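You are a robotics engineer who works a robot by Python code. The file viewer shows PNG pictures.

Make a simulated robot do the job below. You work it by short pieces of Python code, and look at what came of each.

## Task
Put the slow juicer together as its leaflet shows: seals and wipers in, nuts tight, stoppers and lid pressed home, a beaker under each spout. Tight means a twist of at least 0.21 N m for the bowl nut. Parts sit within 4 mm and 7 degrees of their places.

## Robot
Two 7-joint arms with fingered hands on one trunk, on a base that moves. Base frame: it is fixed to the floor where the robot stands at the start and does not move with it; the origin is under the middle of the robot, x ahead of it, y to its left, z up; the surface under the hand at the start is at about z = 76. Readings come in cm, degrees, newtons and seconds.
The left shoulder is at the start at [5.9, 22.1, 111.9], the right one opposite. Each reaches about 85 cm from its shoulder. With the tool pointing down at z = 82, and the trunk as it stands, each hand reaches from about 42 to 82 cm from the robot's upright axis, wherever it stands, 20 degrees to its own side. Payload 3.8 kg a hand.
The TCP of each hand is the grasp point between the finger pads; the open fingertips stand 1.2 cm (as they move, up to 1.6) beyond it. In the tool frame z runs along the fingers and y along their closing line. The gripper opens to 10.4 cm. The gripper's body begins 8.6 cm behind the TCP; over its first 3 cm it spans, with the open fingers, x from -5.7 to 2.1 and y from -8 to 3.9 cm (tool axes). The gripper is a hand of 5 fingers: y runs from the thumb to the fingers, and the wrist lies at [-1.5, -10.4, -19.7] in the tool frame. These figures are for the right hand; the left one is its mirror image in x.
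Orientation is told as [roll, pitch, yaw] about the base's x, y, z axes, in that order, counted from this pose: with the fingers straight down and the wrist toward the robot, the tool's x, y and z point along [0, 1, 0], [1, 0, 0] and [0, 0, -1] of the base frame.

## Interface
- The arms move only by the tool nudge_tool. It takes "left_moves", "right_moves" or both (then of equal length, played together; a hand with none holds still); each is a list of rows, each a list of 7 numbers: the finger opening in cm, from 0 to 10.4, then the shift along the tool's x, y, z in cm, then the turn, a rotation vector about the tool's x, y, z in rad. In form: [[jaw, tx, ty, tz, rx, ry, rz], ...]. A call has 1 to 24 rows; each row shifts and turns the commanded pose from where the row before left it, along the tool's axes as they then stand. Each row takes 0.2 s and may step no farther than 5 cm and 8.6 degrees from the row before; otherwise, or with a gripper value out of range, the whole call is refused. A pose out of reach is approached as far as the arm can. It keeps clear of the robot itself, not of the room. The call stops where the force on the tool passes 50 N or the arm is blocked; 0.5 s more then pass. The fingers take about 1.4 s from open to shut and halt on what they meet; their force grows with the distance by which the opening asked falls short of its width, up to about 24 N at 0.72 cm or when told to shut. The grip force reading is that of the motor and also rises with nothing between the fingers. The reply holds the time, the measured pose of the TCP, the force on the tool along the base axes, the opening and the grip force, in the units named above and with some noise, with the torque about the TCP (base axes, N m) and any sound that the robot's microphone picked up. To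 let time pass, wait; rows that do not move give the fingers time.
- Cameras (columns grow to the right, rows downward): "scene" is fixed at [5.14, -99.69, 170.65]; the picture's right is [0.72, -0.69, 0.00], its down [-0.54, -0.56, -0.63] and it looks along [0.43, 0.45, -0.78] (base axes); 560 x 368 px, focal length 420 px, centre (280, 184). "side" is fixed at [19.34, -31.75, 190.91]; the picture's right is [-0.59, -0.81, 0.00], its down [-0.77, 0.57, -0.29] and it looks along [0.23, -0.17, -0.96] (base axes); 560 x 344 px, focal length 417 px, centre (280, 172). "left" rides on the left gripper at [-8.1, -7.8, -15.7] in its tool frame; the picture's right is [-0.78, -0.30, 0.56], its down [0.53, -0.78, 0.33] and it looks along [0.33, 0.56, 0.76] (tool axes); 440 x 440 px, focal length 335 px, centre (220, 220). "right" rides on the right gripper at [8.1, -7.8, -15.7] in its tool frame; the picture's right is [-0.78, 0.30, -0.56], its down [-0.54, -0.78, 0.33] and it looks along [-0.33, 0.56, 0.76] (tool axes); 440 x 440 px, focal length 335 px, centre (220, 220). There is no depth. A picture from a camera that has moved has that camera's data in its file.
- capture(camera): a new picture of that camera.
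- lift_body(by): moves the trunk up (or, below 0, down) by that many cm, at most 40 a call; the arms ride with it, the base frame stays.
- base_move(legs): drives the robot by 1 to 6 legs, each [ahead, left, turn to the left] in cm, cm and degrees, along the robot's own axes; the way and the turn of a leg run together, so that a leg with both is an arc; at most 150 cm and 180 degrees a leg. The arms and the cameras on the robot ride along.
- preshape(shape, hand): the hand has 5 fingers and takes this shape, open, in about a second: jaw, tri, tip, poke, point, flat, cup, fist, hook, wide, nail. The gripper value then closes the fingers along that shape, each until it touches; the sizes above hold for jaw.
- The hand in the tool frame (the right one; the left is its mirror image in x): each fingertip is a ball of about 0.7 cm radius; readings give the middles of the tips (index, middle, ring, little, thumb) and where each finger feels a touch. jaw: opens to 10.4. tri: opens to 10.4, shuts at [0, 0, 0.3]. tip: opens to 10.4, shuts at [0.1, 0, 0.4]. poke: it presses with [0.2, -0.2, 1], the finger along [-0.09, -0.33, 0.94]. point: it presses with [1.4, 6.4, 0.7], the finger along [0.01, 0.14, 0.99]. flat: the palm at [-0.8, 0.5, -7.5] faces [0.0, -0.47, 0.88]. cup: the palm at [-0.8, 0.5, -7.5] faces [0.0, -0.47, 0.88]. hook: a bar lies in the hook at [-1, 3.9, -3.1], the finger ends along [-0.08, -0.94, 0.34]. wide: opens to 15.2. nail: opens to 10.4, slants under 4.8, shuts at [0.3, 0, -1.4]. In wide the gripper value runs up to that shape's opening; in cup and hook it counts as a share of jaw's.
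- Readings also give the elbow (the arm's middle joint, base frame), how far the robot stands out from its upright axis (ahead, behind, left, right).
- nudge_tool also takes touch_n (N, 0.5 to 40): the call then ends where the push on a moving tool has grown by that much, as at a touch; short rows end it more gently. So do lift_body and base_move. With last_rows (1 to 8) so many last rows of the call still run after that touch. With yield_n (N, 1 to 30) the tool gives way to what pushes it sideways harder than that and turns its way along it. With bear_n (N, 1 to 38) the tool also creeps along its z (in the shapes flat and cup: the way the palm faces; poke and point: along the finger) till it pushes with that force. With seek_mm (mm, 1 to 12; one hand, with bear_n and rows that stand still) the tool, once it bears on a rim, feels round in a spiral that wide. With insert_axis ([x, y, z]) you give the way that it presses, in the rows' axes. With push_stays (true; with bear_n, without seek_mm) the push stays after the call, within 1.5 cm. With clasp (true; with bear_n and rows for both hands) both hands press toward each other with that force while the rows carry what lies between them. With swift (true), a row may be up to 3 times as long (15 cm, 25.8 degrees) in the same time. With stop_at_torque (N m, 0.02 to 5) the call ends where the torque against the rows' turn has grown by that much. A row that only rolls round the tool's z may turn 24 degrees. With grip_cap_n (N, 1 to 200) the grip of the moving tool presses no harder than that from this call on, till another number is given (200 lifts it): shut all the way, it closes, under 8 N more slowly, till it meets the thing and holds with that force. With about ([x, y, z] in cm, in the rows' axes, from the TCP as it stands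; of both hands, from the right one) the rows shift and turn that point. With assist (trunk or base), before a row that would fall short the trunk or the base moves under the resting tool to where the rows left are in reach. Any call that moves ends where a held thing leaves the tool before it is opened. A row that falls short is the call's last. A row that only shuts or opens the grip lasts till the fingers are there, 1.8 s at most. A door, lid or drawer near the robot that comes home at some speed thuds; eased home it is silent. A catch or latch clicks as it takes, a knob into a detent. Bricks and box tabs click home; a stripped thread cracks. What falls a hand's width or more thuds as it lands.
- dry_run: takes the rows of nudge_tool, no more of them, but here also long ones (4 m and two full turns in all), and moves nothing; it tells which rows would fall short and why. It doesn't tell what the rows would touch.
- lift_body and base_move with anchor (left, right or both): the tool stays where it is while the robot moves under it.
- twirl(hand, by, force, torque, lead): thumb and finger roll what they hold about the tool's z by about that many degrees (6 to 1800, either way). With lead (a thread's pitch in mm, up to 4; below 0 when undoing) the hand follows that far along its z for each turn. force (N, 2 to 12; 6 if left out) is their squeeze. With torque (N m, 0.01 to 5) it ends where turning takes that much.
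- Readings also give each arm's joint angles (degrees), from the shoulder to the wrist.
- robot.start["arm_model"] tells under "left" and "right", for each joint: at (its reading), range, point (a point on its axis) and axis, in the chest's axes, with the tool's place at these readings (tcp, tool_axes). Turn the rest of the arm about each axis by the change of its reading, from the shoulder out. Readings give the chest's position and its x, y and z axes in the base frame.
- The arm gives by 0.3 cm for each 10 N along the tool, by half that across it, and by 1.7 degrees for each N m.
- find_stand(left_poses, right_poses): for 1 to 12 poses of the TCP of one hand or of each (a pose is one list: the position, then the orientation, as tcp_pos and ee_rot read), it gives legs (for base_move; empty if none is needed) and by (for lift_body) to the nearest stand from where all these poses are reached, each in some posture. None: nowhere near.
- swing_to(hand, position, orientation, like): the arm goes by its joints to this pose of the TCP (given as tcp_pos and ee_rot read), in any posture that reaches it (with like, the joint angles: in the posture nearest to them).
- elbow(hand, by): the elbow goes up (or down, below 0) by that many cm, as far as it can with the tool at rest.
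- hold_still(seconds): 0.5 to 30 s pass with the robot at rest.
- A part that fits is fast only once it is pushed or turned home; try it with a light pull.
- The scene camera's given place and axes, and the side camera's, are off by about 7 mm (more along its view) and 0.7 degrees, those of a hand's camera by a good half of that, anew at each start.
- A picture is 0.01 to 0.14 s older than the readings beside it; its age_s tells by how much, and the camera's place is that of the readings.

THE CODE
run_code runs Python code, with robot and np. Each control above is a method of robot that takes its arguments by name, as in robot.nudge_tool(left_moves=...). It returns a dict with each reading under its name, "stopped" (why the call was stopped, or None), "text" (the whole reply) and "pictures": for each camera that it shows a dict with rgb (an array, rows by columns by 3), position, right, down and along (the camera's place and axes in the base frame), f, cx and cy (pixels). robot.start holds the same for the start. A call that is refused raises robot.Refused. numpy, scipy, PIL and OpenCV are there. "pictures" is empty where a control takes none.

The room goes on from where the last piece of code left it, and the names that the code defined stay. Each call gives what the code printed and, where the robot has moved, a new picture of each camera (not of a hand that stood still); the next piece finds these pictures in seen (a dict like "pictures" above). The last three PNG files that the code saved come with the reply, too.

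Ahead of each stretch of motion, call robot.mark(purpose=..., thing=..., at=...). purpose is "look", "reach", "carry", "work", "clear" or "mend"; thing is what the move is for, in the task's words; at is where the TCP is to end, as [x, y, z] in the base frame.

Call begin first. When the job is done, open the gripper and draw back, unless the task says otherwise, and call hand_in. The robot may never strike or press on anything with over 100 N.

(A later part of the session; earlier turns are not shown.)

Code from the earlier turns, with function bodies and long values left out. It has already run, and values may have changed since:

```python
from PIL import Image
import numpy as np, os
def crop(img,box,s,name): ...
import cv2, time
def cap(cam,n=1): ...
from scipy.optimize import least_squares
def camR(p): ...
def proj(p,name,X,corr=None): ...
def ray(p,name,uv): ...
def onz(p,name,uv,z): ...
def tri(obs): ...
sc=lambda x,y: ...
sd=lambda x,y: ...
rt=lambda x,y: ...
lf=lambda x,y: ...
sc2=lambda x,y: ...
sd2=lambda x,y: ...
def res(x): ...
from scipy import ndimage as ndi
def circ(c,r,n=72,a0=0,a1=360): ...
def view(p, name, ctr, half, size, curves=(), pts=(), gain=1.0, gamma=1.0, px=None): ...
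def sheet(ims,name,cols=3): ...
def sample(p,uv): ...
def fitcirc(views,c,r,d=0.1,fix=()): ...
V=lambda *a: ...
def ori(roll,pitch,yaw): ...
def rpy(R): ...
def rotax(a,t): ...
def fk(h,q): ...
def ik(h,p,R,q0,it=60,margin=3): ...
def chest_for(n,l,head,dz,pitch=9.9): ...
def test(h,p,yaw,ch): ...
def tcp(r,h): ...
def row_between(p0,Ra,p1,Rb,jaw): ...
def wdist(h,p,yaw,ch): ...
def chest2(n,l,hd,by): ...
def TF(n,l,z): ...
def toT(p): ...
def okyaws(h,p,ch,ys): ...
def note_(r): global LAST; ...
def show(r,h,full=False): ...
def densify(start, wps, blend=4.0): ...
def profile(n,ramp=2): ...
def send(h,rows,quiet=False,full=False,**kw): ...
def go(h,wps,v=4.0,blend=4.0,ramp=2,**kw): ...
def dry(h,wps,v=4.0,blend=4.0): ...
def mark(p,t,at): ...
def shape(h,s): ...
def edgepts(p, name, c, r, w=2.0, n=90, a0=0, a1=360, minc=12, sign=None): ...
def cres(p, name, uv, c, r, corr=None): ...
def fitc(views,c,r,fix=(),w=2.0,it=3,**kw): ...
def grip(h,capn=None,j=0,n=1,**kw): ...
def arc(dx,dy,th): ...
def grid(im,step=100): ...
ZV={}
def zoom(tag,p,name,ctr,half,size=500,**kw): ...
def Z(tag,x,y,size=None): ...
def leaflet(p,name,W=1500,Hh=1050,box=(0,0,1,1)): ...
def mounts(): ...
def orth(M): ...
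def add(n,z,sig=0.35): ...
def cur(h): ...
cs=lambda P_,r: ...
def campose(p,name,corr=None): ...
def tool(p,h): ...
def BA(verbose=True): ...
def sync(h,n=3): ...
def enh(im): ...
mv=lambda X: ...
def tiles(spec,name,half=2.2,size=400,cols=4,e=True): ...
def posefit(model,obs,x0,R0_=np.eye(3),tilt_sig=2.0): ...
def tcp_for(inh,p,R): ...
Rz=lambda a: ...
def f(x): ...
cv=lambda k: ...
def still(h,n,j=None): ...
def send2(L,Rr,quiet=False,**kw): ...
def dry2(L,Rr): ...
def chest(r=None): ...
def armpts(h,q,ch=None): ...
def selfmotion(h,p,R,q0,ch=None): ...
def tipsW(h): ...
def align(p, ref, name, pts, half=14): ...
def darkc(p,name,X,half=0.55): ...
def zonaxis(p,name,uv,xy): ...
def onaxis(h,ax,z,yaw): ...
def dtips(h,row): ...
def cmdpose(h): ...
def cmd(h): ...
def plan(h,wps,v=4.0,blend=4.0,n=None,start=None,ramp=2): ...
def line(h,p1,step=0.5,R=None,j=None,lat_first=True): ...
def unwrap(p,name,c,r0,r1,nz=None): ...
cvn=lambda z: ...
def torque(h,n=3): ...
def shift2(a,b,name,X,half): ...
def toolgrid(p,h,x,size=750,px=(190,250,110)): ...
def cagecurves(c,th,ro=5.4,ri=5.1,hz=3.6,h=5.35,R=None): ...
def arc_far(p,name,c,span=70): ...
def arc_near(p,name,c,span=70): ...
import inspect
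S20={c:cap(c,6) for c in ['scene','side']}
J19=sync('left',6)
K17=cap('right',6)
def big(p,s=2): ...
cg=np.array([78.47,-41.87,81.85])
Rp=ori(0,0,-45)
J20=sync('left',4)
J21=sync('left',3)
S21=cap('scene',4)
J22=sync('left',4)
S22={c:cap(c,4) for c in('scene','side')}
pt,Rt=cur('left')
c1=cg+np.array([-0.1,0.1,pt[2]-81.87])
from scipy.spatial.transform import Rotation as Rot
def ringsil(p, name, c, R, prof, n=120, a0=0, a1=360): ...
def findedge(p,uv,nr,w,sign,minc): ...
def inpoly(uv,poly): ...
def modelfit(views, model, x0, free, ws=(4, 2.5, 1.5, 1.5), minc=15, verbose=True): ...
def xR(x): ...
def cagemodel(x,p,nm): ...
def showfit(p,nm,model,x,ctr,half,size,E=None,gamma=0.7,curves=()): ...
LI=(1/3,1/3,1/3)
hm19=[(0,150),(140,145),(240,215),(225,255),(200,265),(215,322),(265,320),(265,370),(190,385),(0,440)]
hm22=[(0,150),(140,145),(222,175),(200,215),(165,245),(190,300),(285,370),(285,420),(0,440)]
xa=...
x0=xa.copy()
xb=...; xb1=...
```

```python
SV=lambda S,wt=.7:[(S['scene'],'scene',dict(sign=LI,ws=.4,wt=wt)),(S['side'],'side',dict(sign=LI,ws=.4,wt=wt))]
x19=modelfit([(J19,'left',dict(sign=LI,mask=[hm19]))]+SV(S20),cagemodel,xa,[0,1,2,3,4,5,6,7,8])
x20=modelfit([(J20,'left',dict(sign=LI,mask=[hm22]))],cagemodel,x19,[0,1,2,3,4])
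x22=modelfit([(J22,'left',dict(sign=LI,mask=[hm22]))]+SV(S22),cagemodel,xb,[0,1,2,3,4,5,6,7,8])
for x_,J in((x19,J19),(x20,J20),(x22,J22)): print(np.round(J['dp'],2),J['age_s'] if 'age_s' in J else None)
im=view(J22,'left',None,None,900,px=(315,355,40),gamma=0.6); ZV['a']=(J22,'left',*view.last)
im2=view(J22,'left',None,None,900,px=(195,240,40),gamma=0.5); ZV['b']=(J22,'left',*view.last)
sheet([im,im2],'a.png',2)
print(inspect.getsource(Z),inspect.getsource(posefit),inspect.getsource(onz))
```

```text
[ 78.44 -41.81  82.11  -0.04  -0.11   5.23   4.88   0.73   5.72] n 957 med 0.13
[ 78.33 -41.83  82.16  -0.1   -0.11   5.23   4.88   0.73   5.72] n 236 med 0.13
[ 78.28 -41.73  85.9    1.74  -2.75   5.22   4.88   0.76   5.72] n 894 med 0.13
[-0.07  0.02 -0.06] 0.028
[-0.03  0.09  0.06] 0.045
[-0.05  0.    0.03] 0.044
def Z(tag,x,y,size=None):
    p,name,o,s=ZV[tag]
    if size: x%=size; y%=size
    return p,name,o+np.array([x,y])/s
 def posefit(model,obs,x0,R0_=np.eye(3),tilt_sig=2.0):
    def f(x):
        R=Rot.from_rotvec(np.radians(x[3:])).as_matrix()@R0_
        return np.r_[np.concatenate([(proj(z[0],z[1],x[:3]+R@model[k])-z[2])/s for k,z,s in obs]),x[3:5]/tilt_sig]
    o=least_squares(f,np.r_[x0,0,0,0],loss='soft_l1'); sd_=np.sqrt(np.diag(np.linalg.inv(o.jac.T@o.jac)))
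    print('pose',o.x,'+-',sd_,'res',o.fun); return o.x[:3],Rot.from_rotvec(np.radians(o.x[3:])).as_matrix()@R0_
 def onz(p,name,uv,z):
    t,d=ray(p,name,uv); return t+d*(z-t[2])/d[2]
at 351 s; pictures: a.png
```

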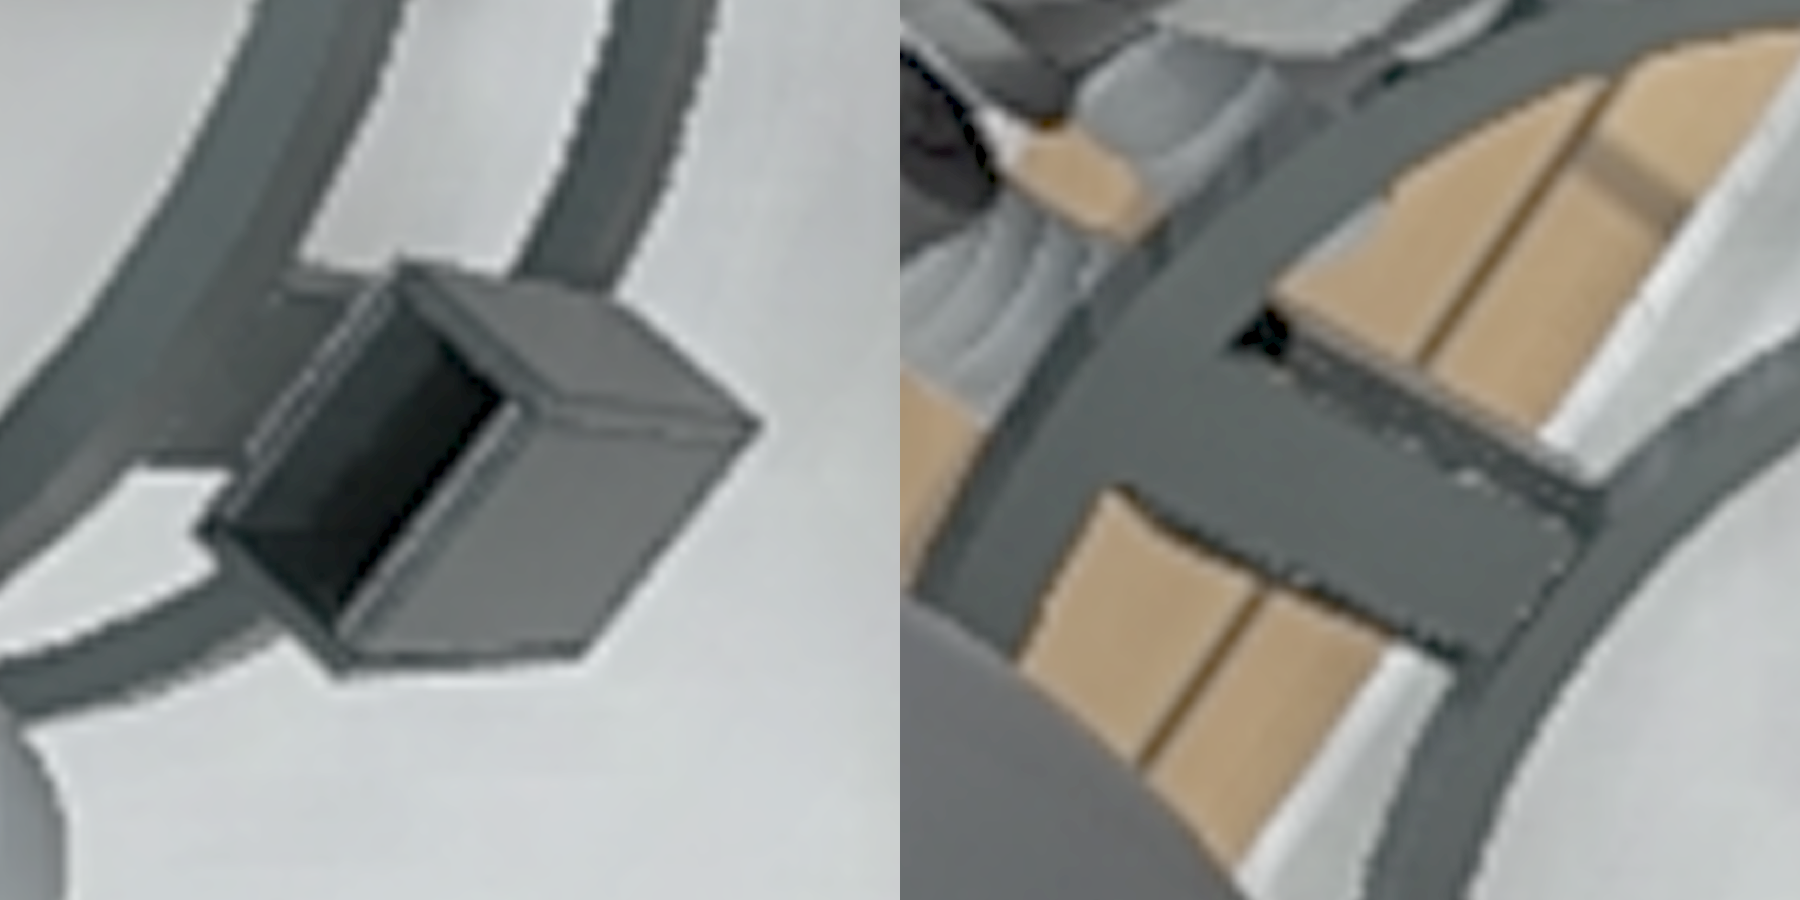

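```python
obs=[('A',540,413),('B',338,678),('C',398,259),('D',197,532),('E',763,425),('F',582,659)]
Rc=xR(x22)
def hold(y):
    th,ro,ri,w,zt,zb=y
    return dict(A=(-ro,-w,zt),B=(-ro,w,zt),C=(-ri,-w,zt),D=(-ri,w,zt),E=(-ro,-w,zb),F=(-ro,w,zb))
def f(y,fixb):
    m=hold(y); R=Rc@Rz(y[0])
    return np.r_[np.concatenate([proj(J22,'left',x22[:3]+R@np.array(m[k]))-Z('a',u,v)[2] for k,u,v in obs]),(y[5]+5.7)*fixb,(y[2]-5.2)*(20 if fixb==0 else 0)]
for fb in(20,0):
    o=least_squares(f,[-19,6.15,5.25,.8,-2,-5.7],args=(fb,)); print(np.round(o.x,2),np.round(o.fun,1))
hy=o.x
Rcg=Rc@Rz(hy[0])
for u,v in[(420,305),(505,400),(328,622),(232,532)]:
    t,d=ray(J22,'left',Z('a',u,v)[2]); tl=Rcg.T@(t-x22[:3]); dl=Rcg.T@d; print(np.round(tl+dl*(hy[4]-tl[2])/dl[2],2))
pt,Rt=tool(J22,'left'); inhC=(Rt.T@(x22[:3]-pt),Rt.T@Rcg); print(inhC[0])
AX=np.array([35.98,-79.24])
for z in(106,99.7):
    p_,R_=tcp_for(inhC,(*AX,z),Rz(5)); print(p_,rpy(R_))
```

```text
[-19.72   6.09   5.27   0.74  -1.73  -5.7 ] [ 0.7 -0.9 -0.1 -0.3 -0.1  0.7 -0.4 -0.1 -0.2  0.6  0.1  0.1  0.   0. ]
[-20.2    6.04   5.21   0.75  -1.98  -6.  ] [ 0.8 -0.8 -0.3 -0.3  0.   0.6 -0.5 -0.3 -0.1  0.7  0.   0.  -0.   0.1]
[-5.38 -0.68 -1.98]
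[-5.89 -0.63 -1.98]
[-5.89  0.61 -1.98]
[-5.35  0.63 -1.98]
[ 0.18 -0.17 -0.31]
[ 36.07 -79.48 105.7 ] [ -3.01   0.87 -19.65]
[ 36.07 -79.48  99.4 ] [ -3.01   0.87 -19.65]
at 351 s; pictures: none, as the robot has not moved
```

```python
pA,RA=tcp_for(inhC,(*AX,105.6),Rz(5))
wps=[((76.5,-43,93),None,0),((66,-51,103),None,0),((48,-68,107.5),None,0),(pA+[0,0,1.2],RA,0),(pA,RA,0)]
dry('left',wps,v=3.0)
```

```text
25 rows: every row is in reach
at 351 s; pictures: scene, side
```

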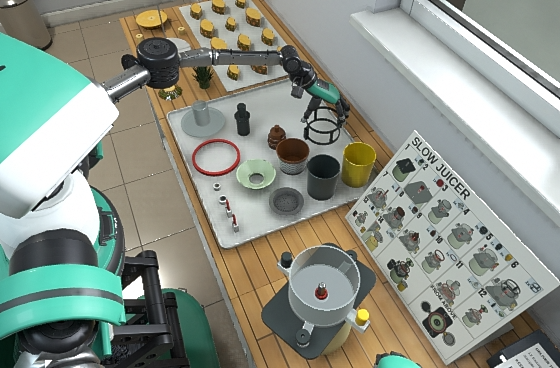

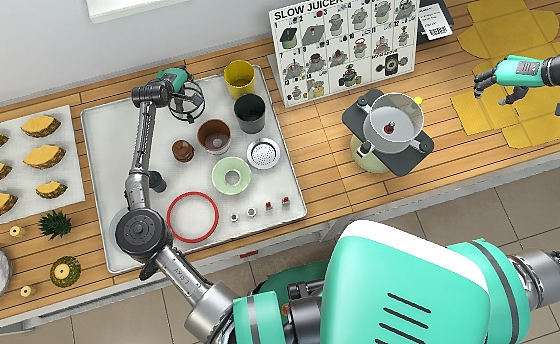

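```python
wps=[((76.5,-43,93),-43,0),((66,-51,103),-36,0),((48,-68,107.5),-25,0),(pA+[0,0,1.2],RA,0),(pA,RA,0)]
r=send('left',plan('left',wps,n=24),full=True)
J23=sync('left',5); S23={c:cap(c,5) for c in('scene','side')}; K18=cap('right',5)
pt,Rt=tool(J23,'left'); cc=pt+Rt@inhC[0]; Rcc=Rt@inhC[1]; print(cc,np.degrees(Rot.from_matrix(Rcc).as_rotvec()))
rim=[circ((*AX,98.55),6.55),circ((*AX,98.55),6.25)]
cv_=rim+cagecurves(cc,0,5.22,4.9,3.9,5.7,Rcc)[:3]
sheet([view(p,n,(*AX,101),10,800,cv_,gamma=0.8) for p,n in((J23,'left'),(K18,'right'),(S23['scene'],'scene'),(S23['side'],'side'))],'a.png',2)
```

```text
t 356.4 stopped: None
  left pos [36.11, -79.33, 105.26] rot [-3.0, 1.0, -20.0] F [-0.5, 0.1, 0.3] T [0.0, 0.05, -0.05] open 10.22 grip 10.2
   q [126.3, -11.9, -93.1, 71.2, 80.8, -86.1, 88.9] elbow [34.05, -41.5, 123.37]
   tips [[-0.58, 5.84, 0.29], [1.07, 5.56, 0.42], [2.75, 5.16, 0.07], [4.33, 4.88, -1.46], [0.09, -5.88, 0.15]]
   | left_touch: [[-0.46, 5.09, -0.61], [1.01, 5.22, 0.16], [2.47, 4.76, 0.14], -, [0.05, -5.14, -0.33]]
   | left joints allow a turn about the tool's z of: [130.0, -20.0]
[ 36.09 -79.15 105.56] [0.18 0.02 4.75]
at 356 s; pictures: scene, left, side, a.png
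```

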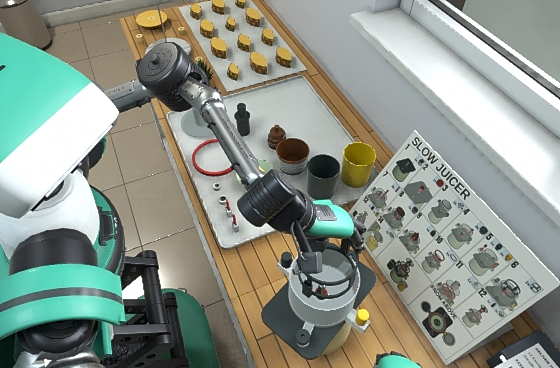

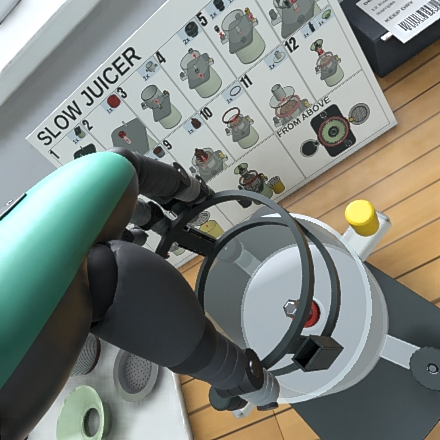

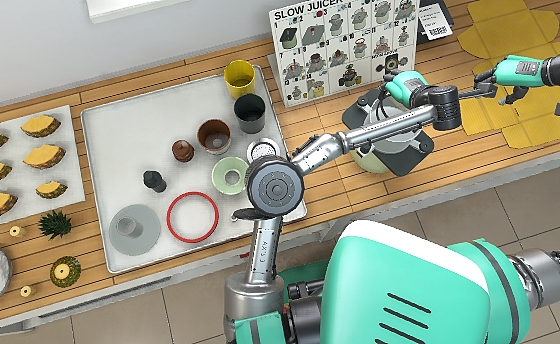

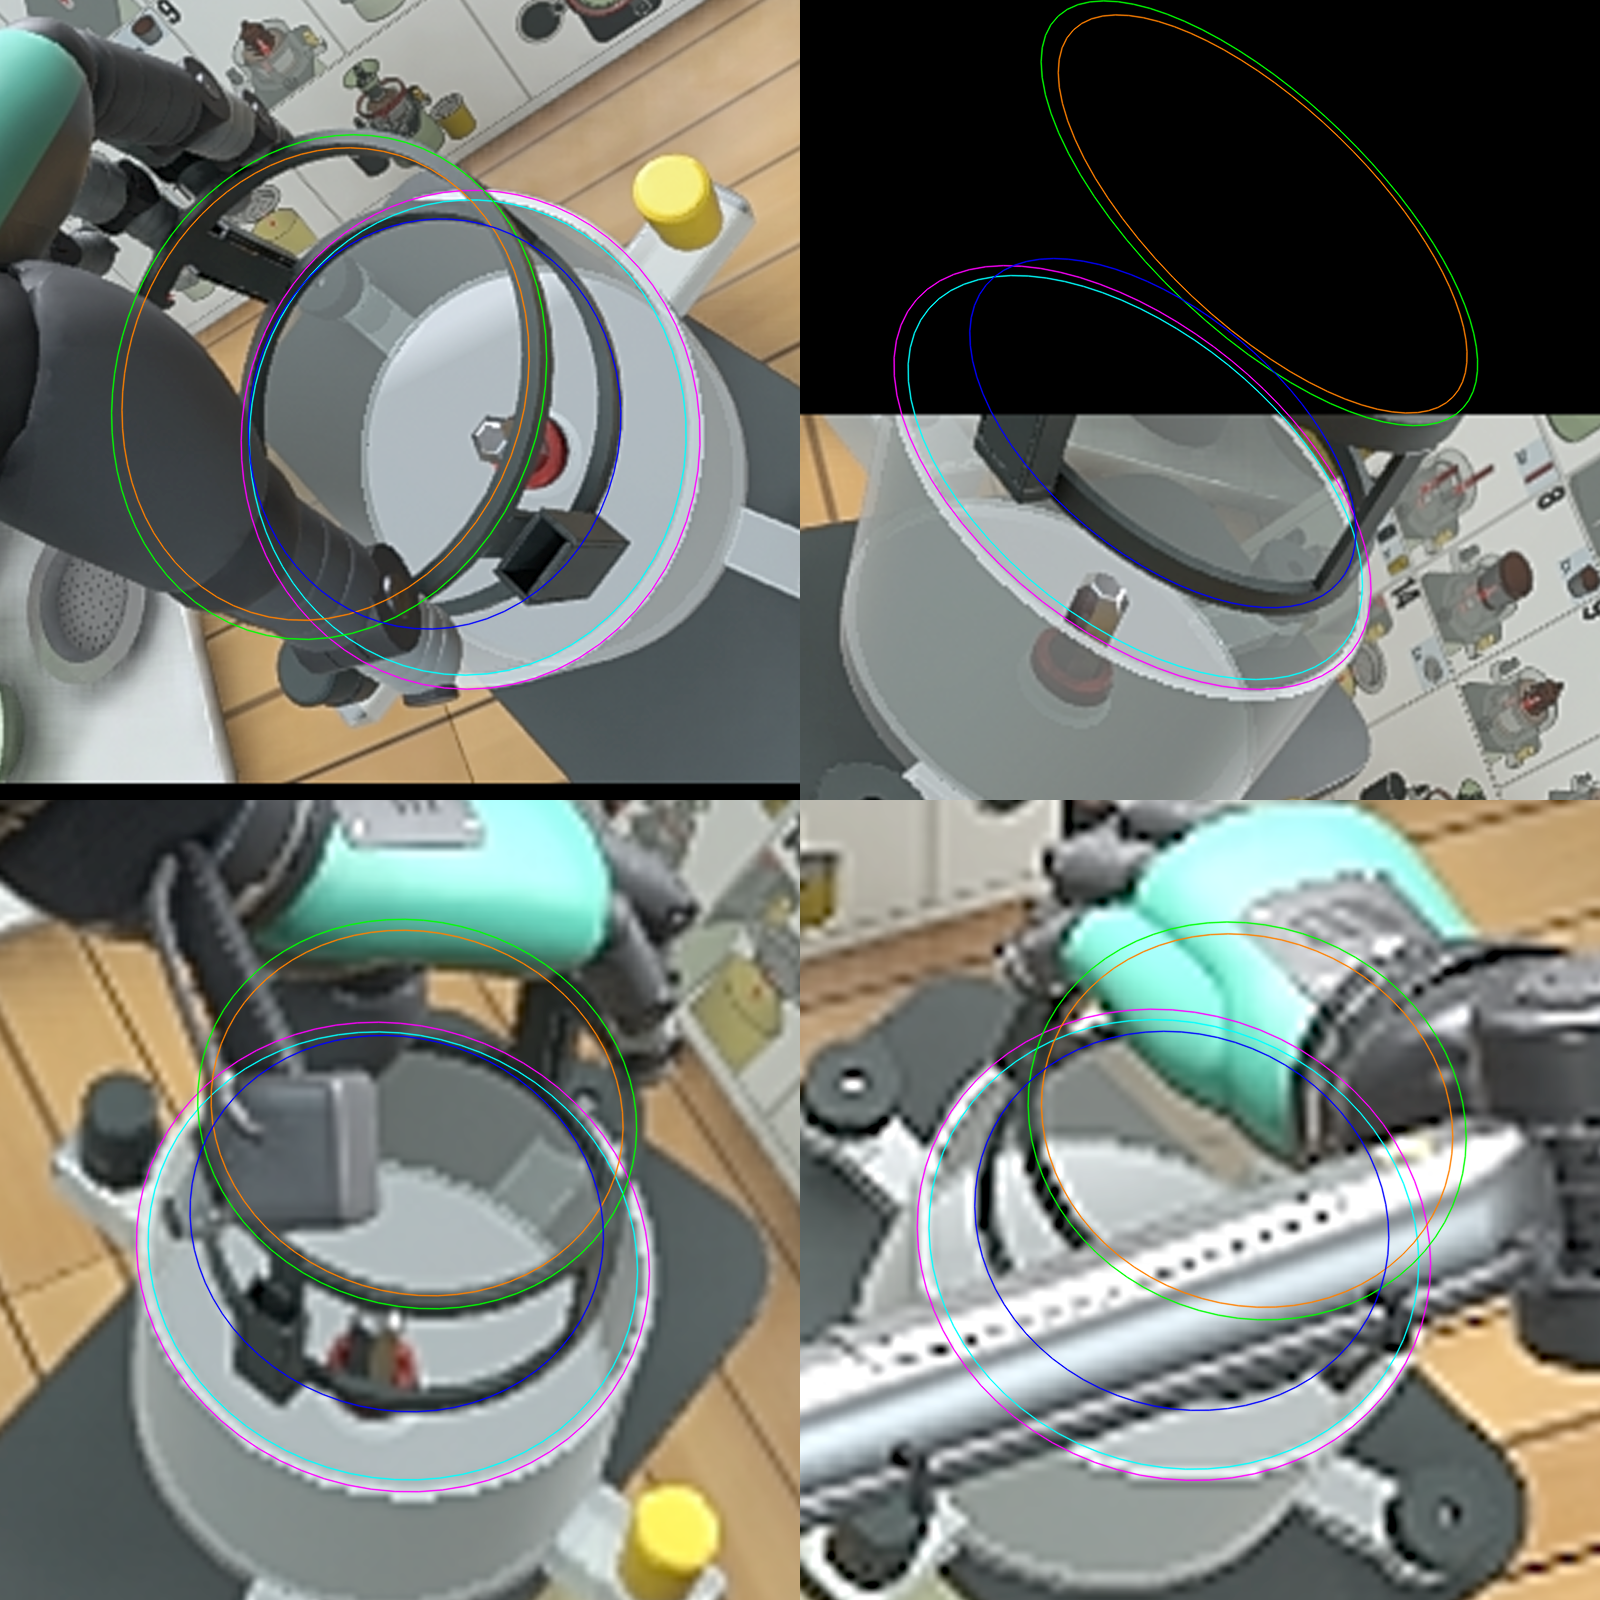

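```python
def circedge(p,nm,c,R,r,z,sgn,n=120):
    a=np.radians(np.linspace(0,360,n,endpoint=False)); f=lambda r_,a_:proj(p,nm,c+np.stack([r_*np.cos(a_),r_*np.sin(a_),np.full_like(a_,z)],1)@R.T)
    uv=f(r,a); t=f(r,a+.01)-uv; nr=np.stack([t[:,1],-t[:,0]],1); nr/=np.linalg.norm(nr,axis=1)[:,None]
    nr*=np.sign((nr*(f(r+.05,a)-uv)).sum(1))[:,None]; return uv,nr*sgn
def rimmodel(x,p,nm):
    R=xR(x); a=circedge(p,nm,x[:3],R,x[5],0,1); b=circedge(p,nm,x[:3],R,x[6],0,-1)
    return np.concatenate([a[0],b[0]]),np.concatenate([a[1],b[1]])
DK=(-1/3,-1/3,-1/3)
K17['dp']=np.zeros(3); K18['dp']=np.zeros(3)
xr=modelfit([(S20['scene'],'scene',dict(sign=DK,ws=.5,minc=8)),(S20['side'],'side',dict(sign=DK,ws=.5,minc=8)),(S22['scene'],'scene',dict(sign=DK,ws=.5,minc=8)),(S22['side'],'side',dict(sign=DK,ws=.5,minc=8))],rimmodel,[*AX,98.55,0,0,6.55,6.25],[0,1,2,5,6],ws=(3,2,2))
mJ=[(0,0),(262,0),(262,225),(300,300),(290,440),(0,440)]
xrJ=modelfit([(J23,'left',dict(sign=DK,minc=8,mask=[mJ]))],rimmodel,xr,[0,1,5,6],ws=(3,2,1.5))
xrK=modelfit([(K18,'right',dict(sign=DK,minc=8))],rimmodel,xr,[0,1,2,5,6],ws=(4,2,1.5))
xrK=modelfit([(K17,'right',dict(sign=DK,minc=8))],rimmodel,xr,[0,1,2,5,6],ws=(4,2,1.5))
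x0=x22.copy(); x0[:3]=cc; x0[3:5]=0
xJ=modelfit([(J23,'left',dict(sign=LI,mask=[hm22]))],cagemodel,x0,[0,1,2,3,4])
xc=modelfit([(J23,'left',dict(sign=LI,mask=[hm22])),(S23['scene'],'scene',dict(sign=LI,ws=.4,wt=.7))],cagemodel,x0,[0,1,2,3,4])
xK=modelfit([(K18,'right',dict(sign=LI))],cagemodel,xc,[0,1])
for x_ in(xJ,xc,xK): print('bottom',x_[:3]+xR(x_)@[0,0,-5.7])
sheet([showfit(J23,'left',cagemodel,xJ,(*AX,101),10,800),showfit(J23,'left',rimmodel,xrJ,(*AX,101),10,800),showfit(K18,'right',cagemodel,xK,(*AX,98),9,800),showfit(K18,'right',rimmodel,xrK,(*AX,98),9,800)],'a.png',2)
print(cmd('left')[0],J23['dp'])
```

```text
[ 36.02 -79.34  98.37   0.     0.     6.61   6.28] n 942 med 0.13
[ 36.01 -79.28  98.37   0.     0.     6.6    6.29] n 107 med 0.13
[ 34.27 -80.63  99.85   0.     0.     6.1    5.81] n 134 med 0.14
[ 43.67 -73.27  91.16   0.     0.     9.03   8.61] n 133 med 0.14
[ 36.2  -79.15 105.58  -2.12  -0.09   5.22   4.88   0.76   5.72] n 210 med 0.13
[ 36.21 -79.16 105.56  -2.07  -0.13   5.22   4.88   0.76   5.72] n 432 med 0.17
[ 36.03 -79.3  105.56  -2.07  -0.13   5.22   4.88   0.76   5.72] n 101 med 0.13
bottom [ 36.21 -79.36  99.88]
bottom [ 36.22 -79.36  99.86]
bottom [ 36.04 -79.51  99.86]
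[ 36.09 -79.47 105.24] [-0.07  0.06  0.  ]
at 356 s; pictures: scene, side, a.png
```

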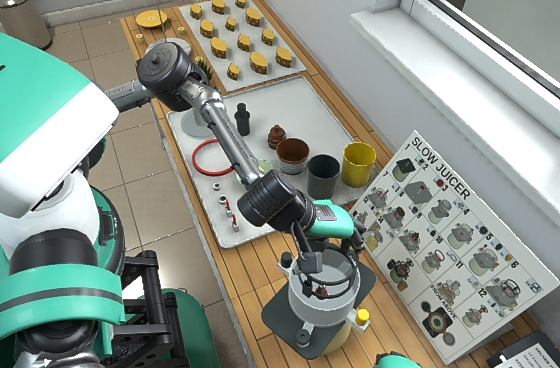

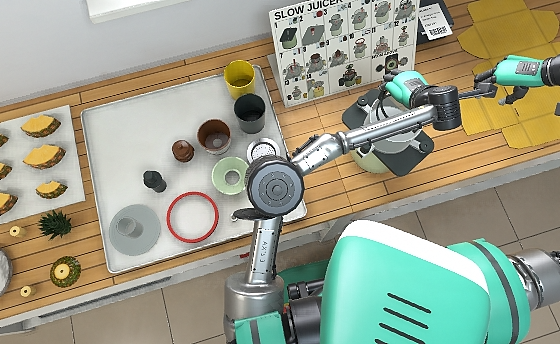

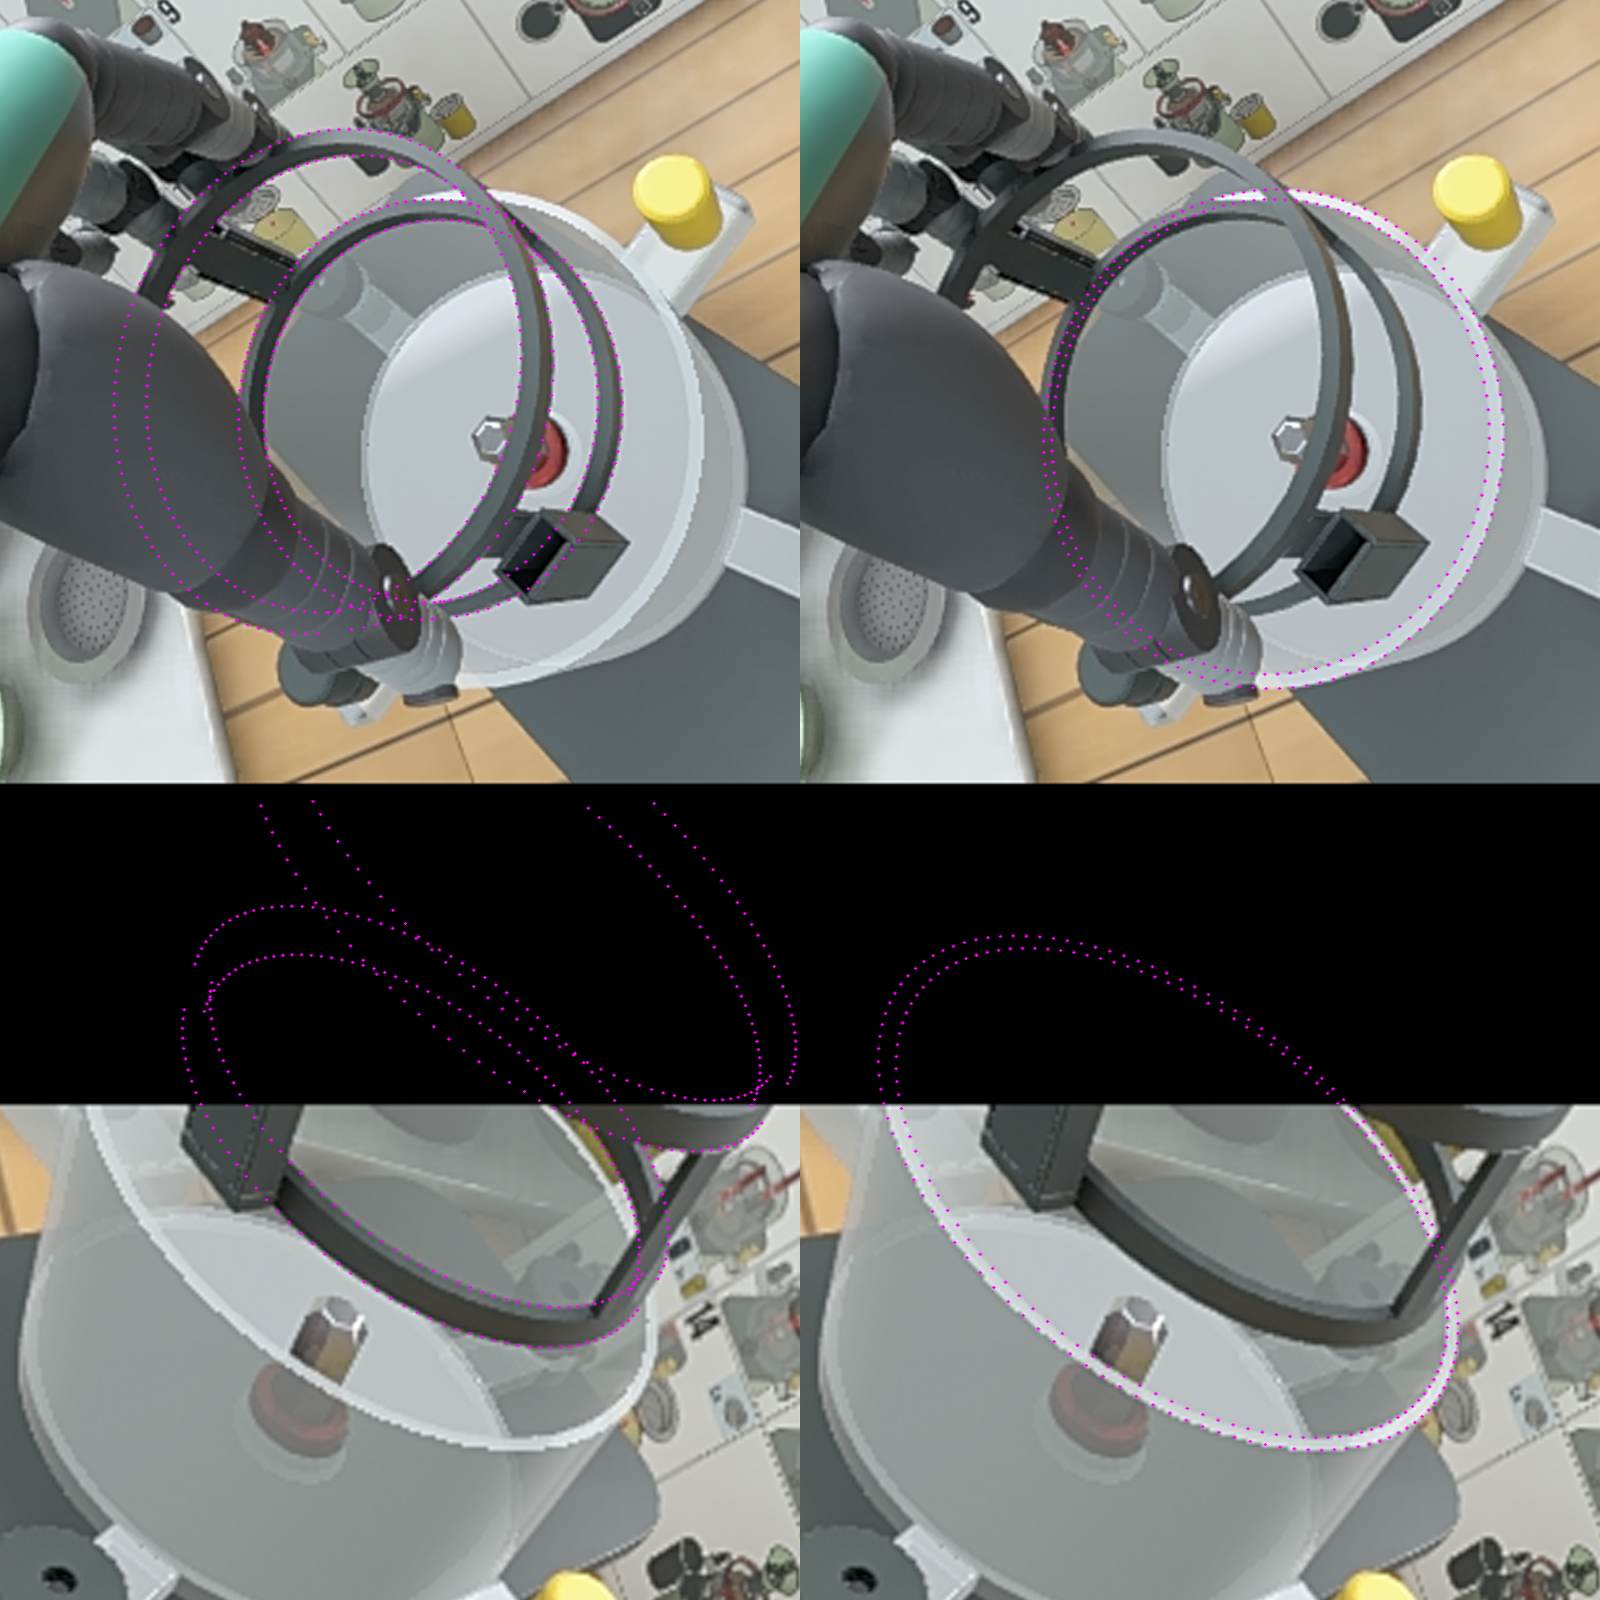

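```python
xrK=modelfit([(K18,'right',dict(sign=DK,minc=8))],rimmodel,xr,[0,1],ws=(4,2,1.5))
dJ=xrJ[:2]-xJ[:2]; dK=xrK[:2]-xK[:2]; dS=xr[:2]-xc[:2]; print(dJ,dK,dS)
def corr(h,piv,dxy,tilt,yaw=0):
    p0,R0_=cmd(h); dR=Rz(yaw)@Rot.from_rotvec(np.radians([-tilt[0],-tilt[1],0])).as_matrix()
    return piv+dR@(p0-piv)+np.r_[dxy,0],dR@R0_
p1,R1=corr('left',xJ[:3],0.6*dJ+0.4*dK,xJ[3:5])
print(p1,rpy(R1))
AX=np.array([36.01,-79.30]); RIM=98.4
p1[2]=102.0
r=send('left',line('left',p1,0.4,R=R1),touch_n=3,full=True)
J24=sync('left',5); K19=cap('right',4); K19['dp']=np.zeros(3); S24={c:cap(c,4) for c in('scene','side')}
x0=xJ.copy(); x0[:3]=(*AX,cur('left')[0][2]+.3); x0[3:5]=0
xJ2=modelfit([(J24,'left',dict(sign=LI,mask=[hm22]))],cagemodel,x0,[0,1,2,3,4])
xrJ2=modelfit([(J24,'left',dict(sign=DK,minc=8,mask=[mJ]))],rimmodel,xrJ,[0,1],ws=(3,2,1.5))
sheet([showfit(J24,'left',cagemodel,xJ2,(*AX,99),10,800),view(K19,'right',(*AX,97),9,800)],'a.png',2)
```

```text
[ 35.87 -79.37  98.37   0.     0.     6.61   6.28] n 134 med 0.24
[-0.19 -0.13] [-0.16 -0.07] [-0.19 -0.18]
[ 35.92 -79.57 105.22] [ -1.02   1.66 -19.61]
t 358.7 stopped: None
  left pos [35.93, -79.54, 101.95] rot [-1.0, 1.6, -19.6] F [-1.0, 0.6, 0.5] T [-0.02, -0.03, -0.03] open 10.22 grip 10.2
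   q [121.5, -13.2, -92.8, 71.3, 76.5, -87.9, 89.9] elbow [34.76, -42.41, 121.1]
   tips [[-0.56, 5.84, 0.28], [1.07, 5.56, 0.42], [2.72, 5.23, -0.03], [4.33, 4.88, -1.46], [0.09, -5.88, 0.15]]
   | left_touch: [[-0.63, 5.15, -0.62], [1.13, 5.24, 0.15], [2.49, 4.71, 0.02], -, [0.03, -5.25, -0.27]]
   | left joints allow a turn about the tool's z of: [130.0, -20.0]
[ 35.9  -79.35 102.28   0.11  -0.21   5.22   4.88   0.76   5.72] n 198 med 0.13
[ 36.   -79.31  98.37   0.     0.     6.6    6.29] n 95 med 0.14
at 359 s; pictures: scene, left, side, a.png
```

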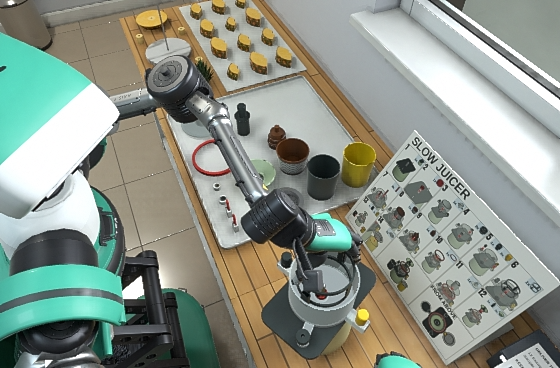

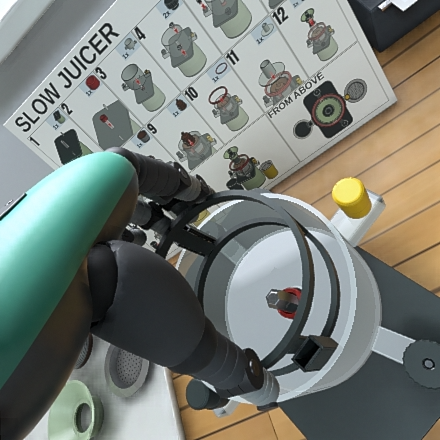

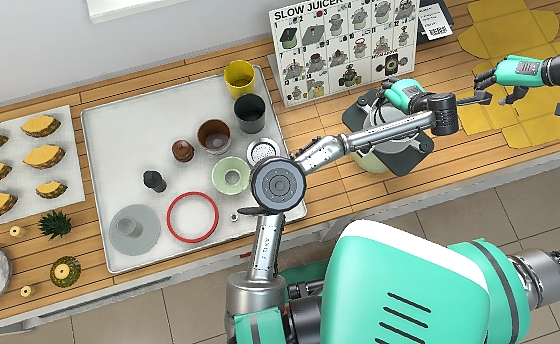

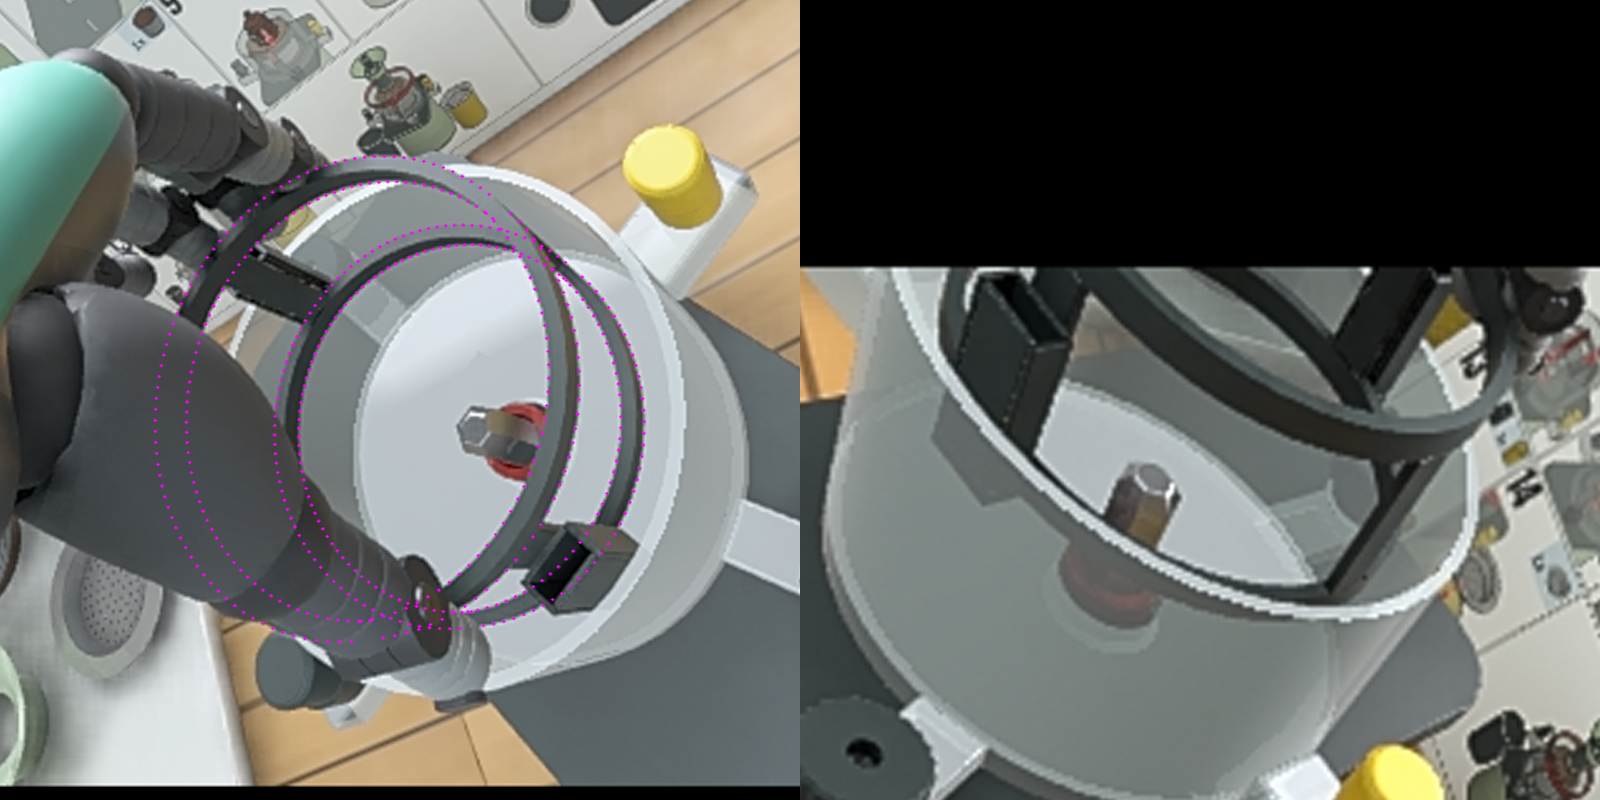

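```python
p1,R1=corr('left',xJ2[:3],(0.07,0.03),(0,0)); p1[2]=99.5
r=send('left',line('left',p1,0.4),touch_n=2,full=True)
mark('clear','wiper cage',(36,-79.5,104))
r=send('left',[[11.4,0,0,0,0,0,0],[11.6,0,0,-0.4,0,0,0],[11.6,0,0,-1.5,0,0,0],[11.6,0,0,-1.5,0,0,0]],full=True)
J25=sync('left',5); K20=cap('right',4); K20['dp']=np.zeros(3); S25={c:cap(c,4) for c in('scene','side')}
x0=xJ2.copy(); x0[:3]=(*AX,96.3); x0[3:5]=0
xJ3=modelfit([(J25,'left',dict(sign=LI,mask=[hm22])),(K20,'right',dict(sign=LI,minc=8)),(S25['scene'],'scene',dict(sign=LI,ws=.4,wt=.7))],cagemodel,x0,[0,1,2,3,4])
sheet([showfit(J25,'left',cagemodel,xJ3,(*AX,96),10,800),showfit(K20,'right',cagemodel,xJ3,(*AX,95),9,800)],'a.png',2)
```

```text
t 361.1 stopped: stopped in row 7 (left hand): the force on the tool changed by as much as was asked; the commanded pose now lies on the row's line, as far along as the tool got
  left pos [36.07, -79.57, 99.36] rot [-1.1, 1.6, -19.6] F [-1.1, -0.8, -0.3] T [-0.01, 0.04, -0.02] open 9.47 grip 9.3
   q [117.4, -12.8, -92.1, 72.7, 72.0, -88.5, 91.0] elbow [35.83, -42.4, 119.14]
   tips [[-0.58, 5.36, 0.36], [1.19, 5.3, 0.4], [2.86, 4.99, -0.01], [4.33, 4.88, -1.46], [-0.08, -5.51, 0.34]]
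   | left_touch: [[-0.72, 4.98, -0.41], [1.13, 5.13, 0.4], [2.71, 4.57, -0.02], -, [0.03, -5.34, 0.13]]
   | left joints allow a turn about the tool's z of: [130.0, -20.0]
   | stopped in row 7 (left hand): the force on the tool changed by as much as was asked; the commanded pose now lies on the row's line, as far along as the tool got
t 363.1 stopped: None
  left pos [35.99, -79.59, 102.85] rot [-1.0, 1.6, -19.6] F [-0.2, 0.0, 0.6] T [0.0, 0.0, -0.01] open 11.46 grip 0.0
   q [119.7, -13.3, -89.0, 70.3, 73.4, -90.9, 88.1] elbow [35.32, -42.48, 120.22]
   tips [[-0.6, 6.43, 0.08], [1.06, 6.5, -0.06], [2.76, 6.6, -0.27], [4.34, 6.33, -2.29], [0.03, -6.56, -0.26]]
   | left joints allow a turn about the tool's z of: [130.0, -20.0]
[ 36.16 -79.5   96.33   0.29  -0.15   5.22   4.88   0.76   5.72] n 884 med 0.25
at 363 s; pictures: scene, left, side, a.png
```

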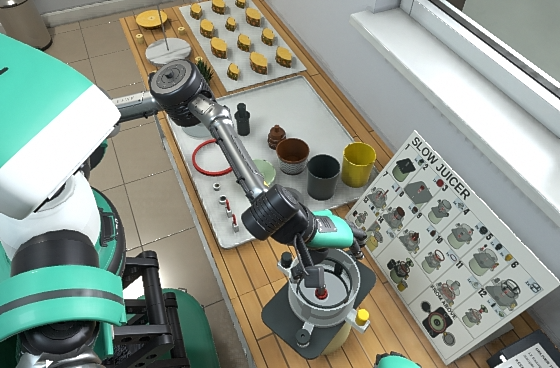

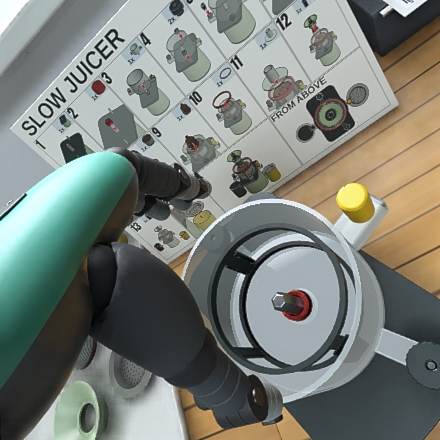

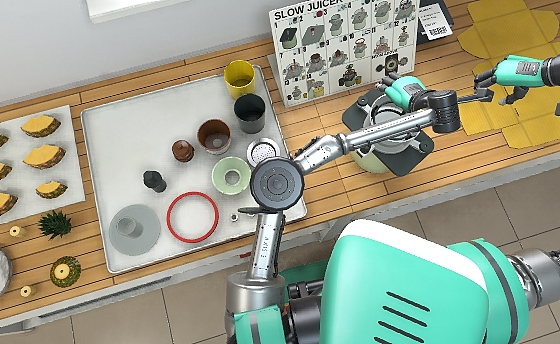

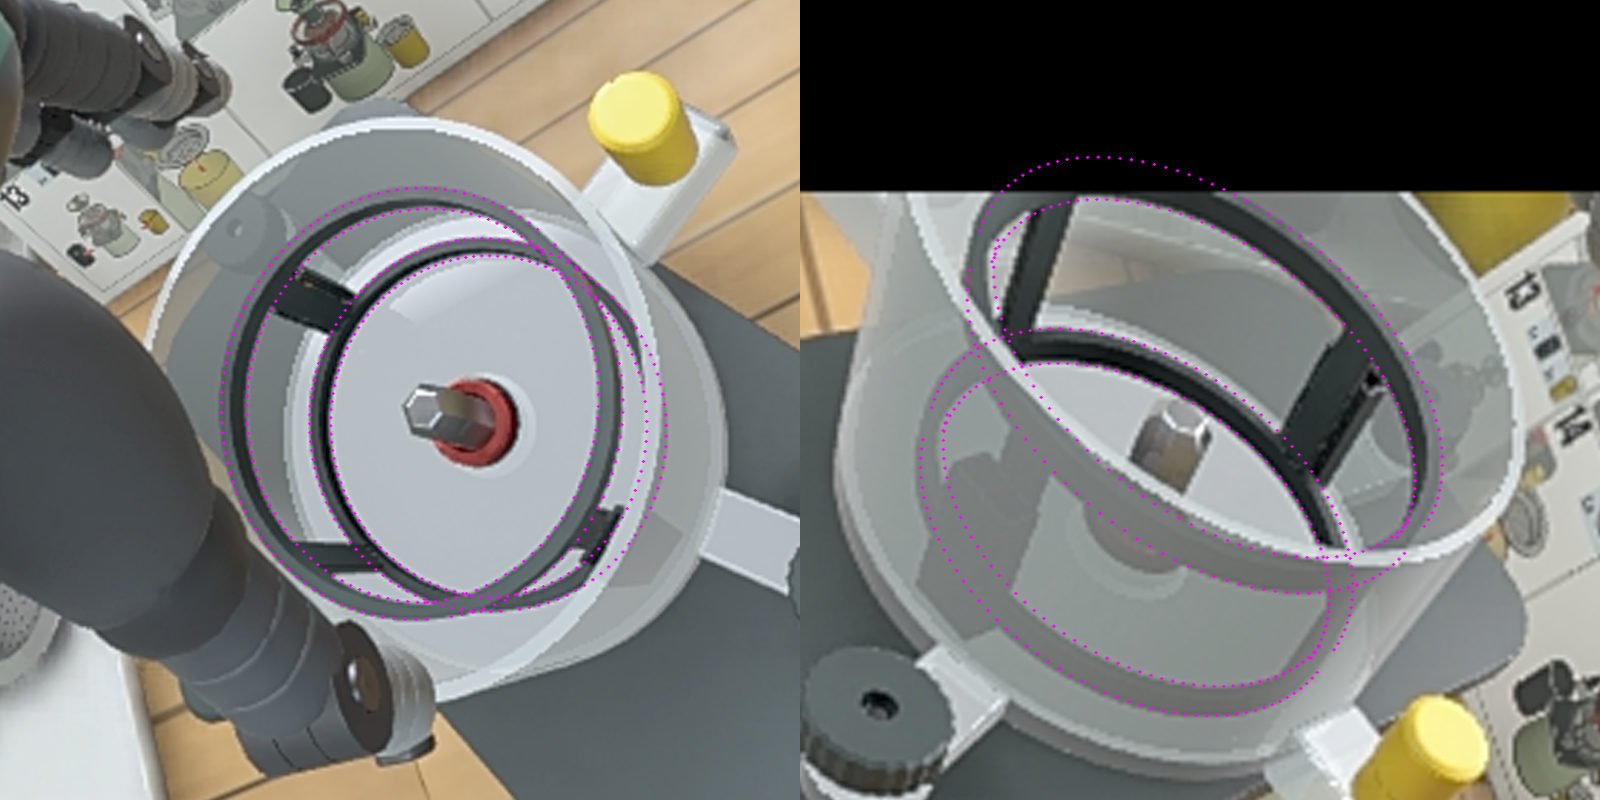

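```python
hm25=[(0,150),(140,145),(212,175),(200,215),(165,245),(190,300),(215,350),(285,380),(285,425),(0,440)]
for p,n,o in((J25,'left',dict(mask=[hm25])),(K20,'right',{}),(S25['scene'],'scene',dict(ws=.4))):
    a=modelfit([(p,n,dict(sign=LI,minc=8,**o))],cagemodel,[*xJ3[:3],0,0,*xJ3[5:]],[0,1,2] if n=='left' else [0,1],verbose=False)
    b=modelfit([(p,n,dict(sign=DK,minc=8,**o))],rimmodel,xr,[0,1,2] if n=='left' else [0,1],ws=(3,2,1.5),verbose=False)
    print(n,np.round(a[:3],2),np.round(b[:3],2),np.round(a[:3]-b[:3],2))
def holdc(c,th,R=None):
    R=Rz(th) if R is None else R; cs=[]
    for a in(0,180):
        cs.append(np.array([[5.25,-.75,-1.85],[6.07,-.75,-1.85],[6.07,.75,-1.85],[5.25,.75,-1.85],[5.25,-.75,-1.85],[6.07,-.75,-1.85],[6.07,-.75,-5.7],[6.07,.75,-5.7],[6.07,.75,-1.85]])@Rz(a).T)
    for a in(0,90,180,270): cs.append(np.array([[4.9,-.6,-.75],[4.9,-.6,-5],[4.9,.6,-5],[4.9,.6,-.75]])@Rz(a).T)
    return [np.array(c)+x@R.T for x in cs]
cI=np.array([36.16,-79.5,96.33])
sheet([view(J25,'left',(*AX,94),8,900,holdc(cI,5),gamma=.7),view(K20,'right',(*AX,94),8,900,holdc(cI,5),gamma=.7)],'a.png',2)
Image.fromarray(leaflet(J25,'left',1500,1050)).save('b.png')
```

```text
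left [ 36.13 -79.52  96.51] [ 36.07 -79.35  98.33] [ 0.06 -0.17 -1.82]
right [ 36.05 -79.46  96.33] [ 35.87 -79.38  98.37] [ 0.19 -0.08 -2.04]
scene [ 36.15 -79.47  96.33] [ 36.03 -79.33  98.37] [ 0.13 -0.13 -2.04]
at 363 s; pictures: a.png, b.png
```

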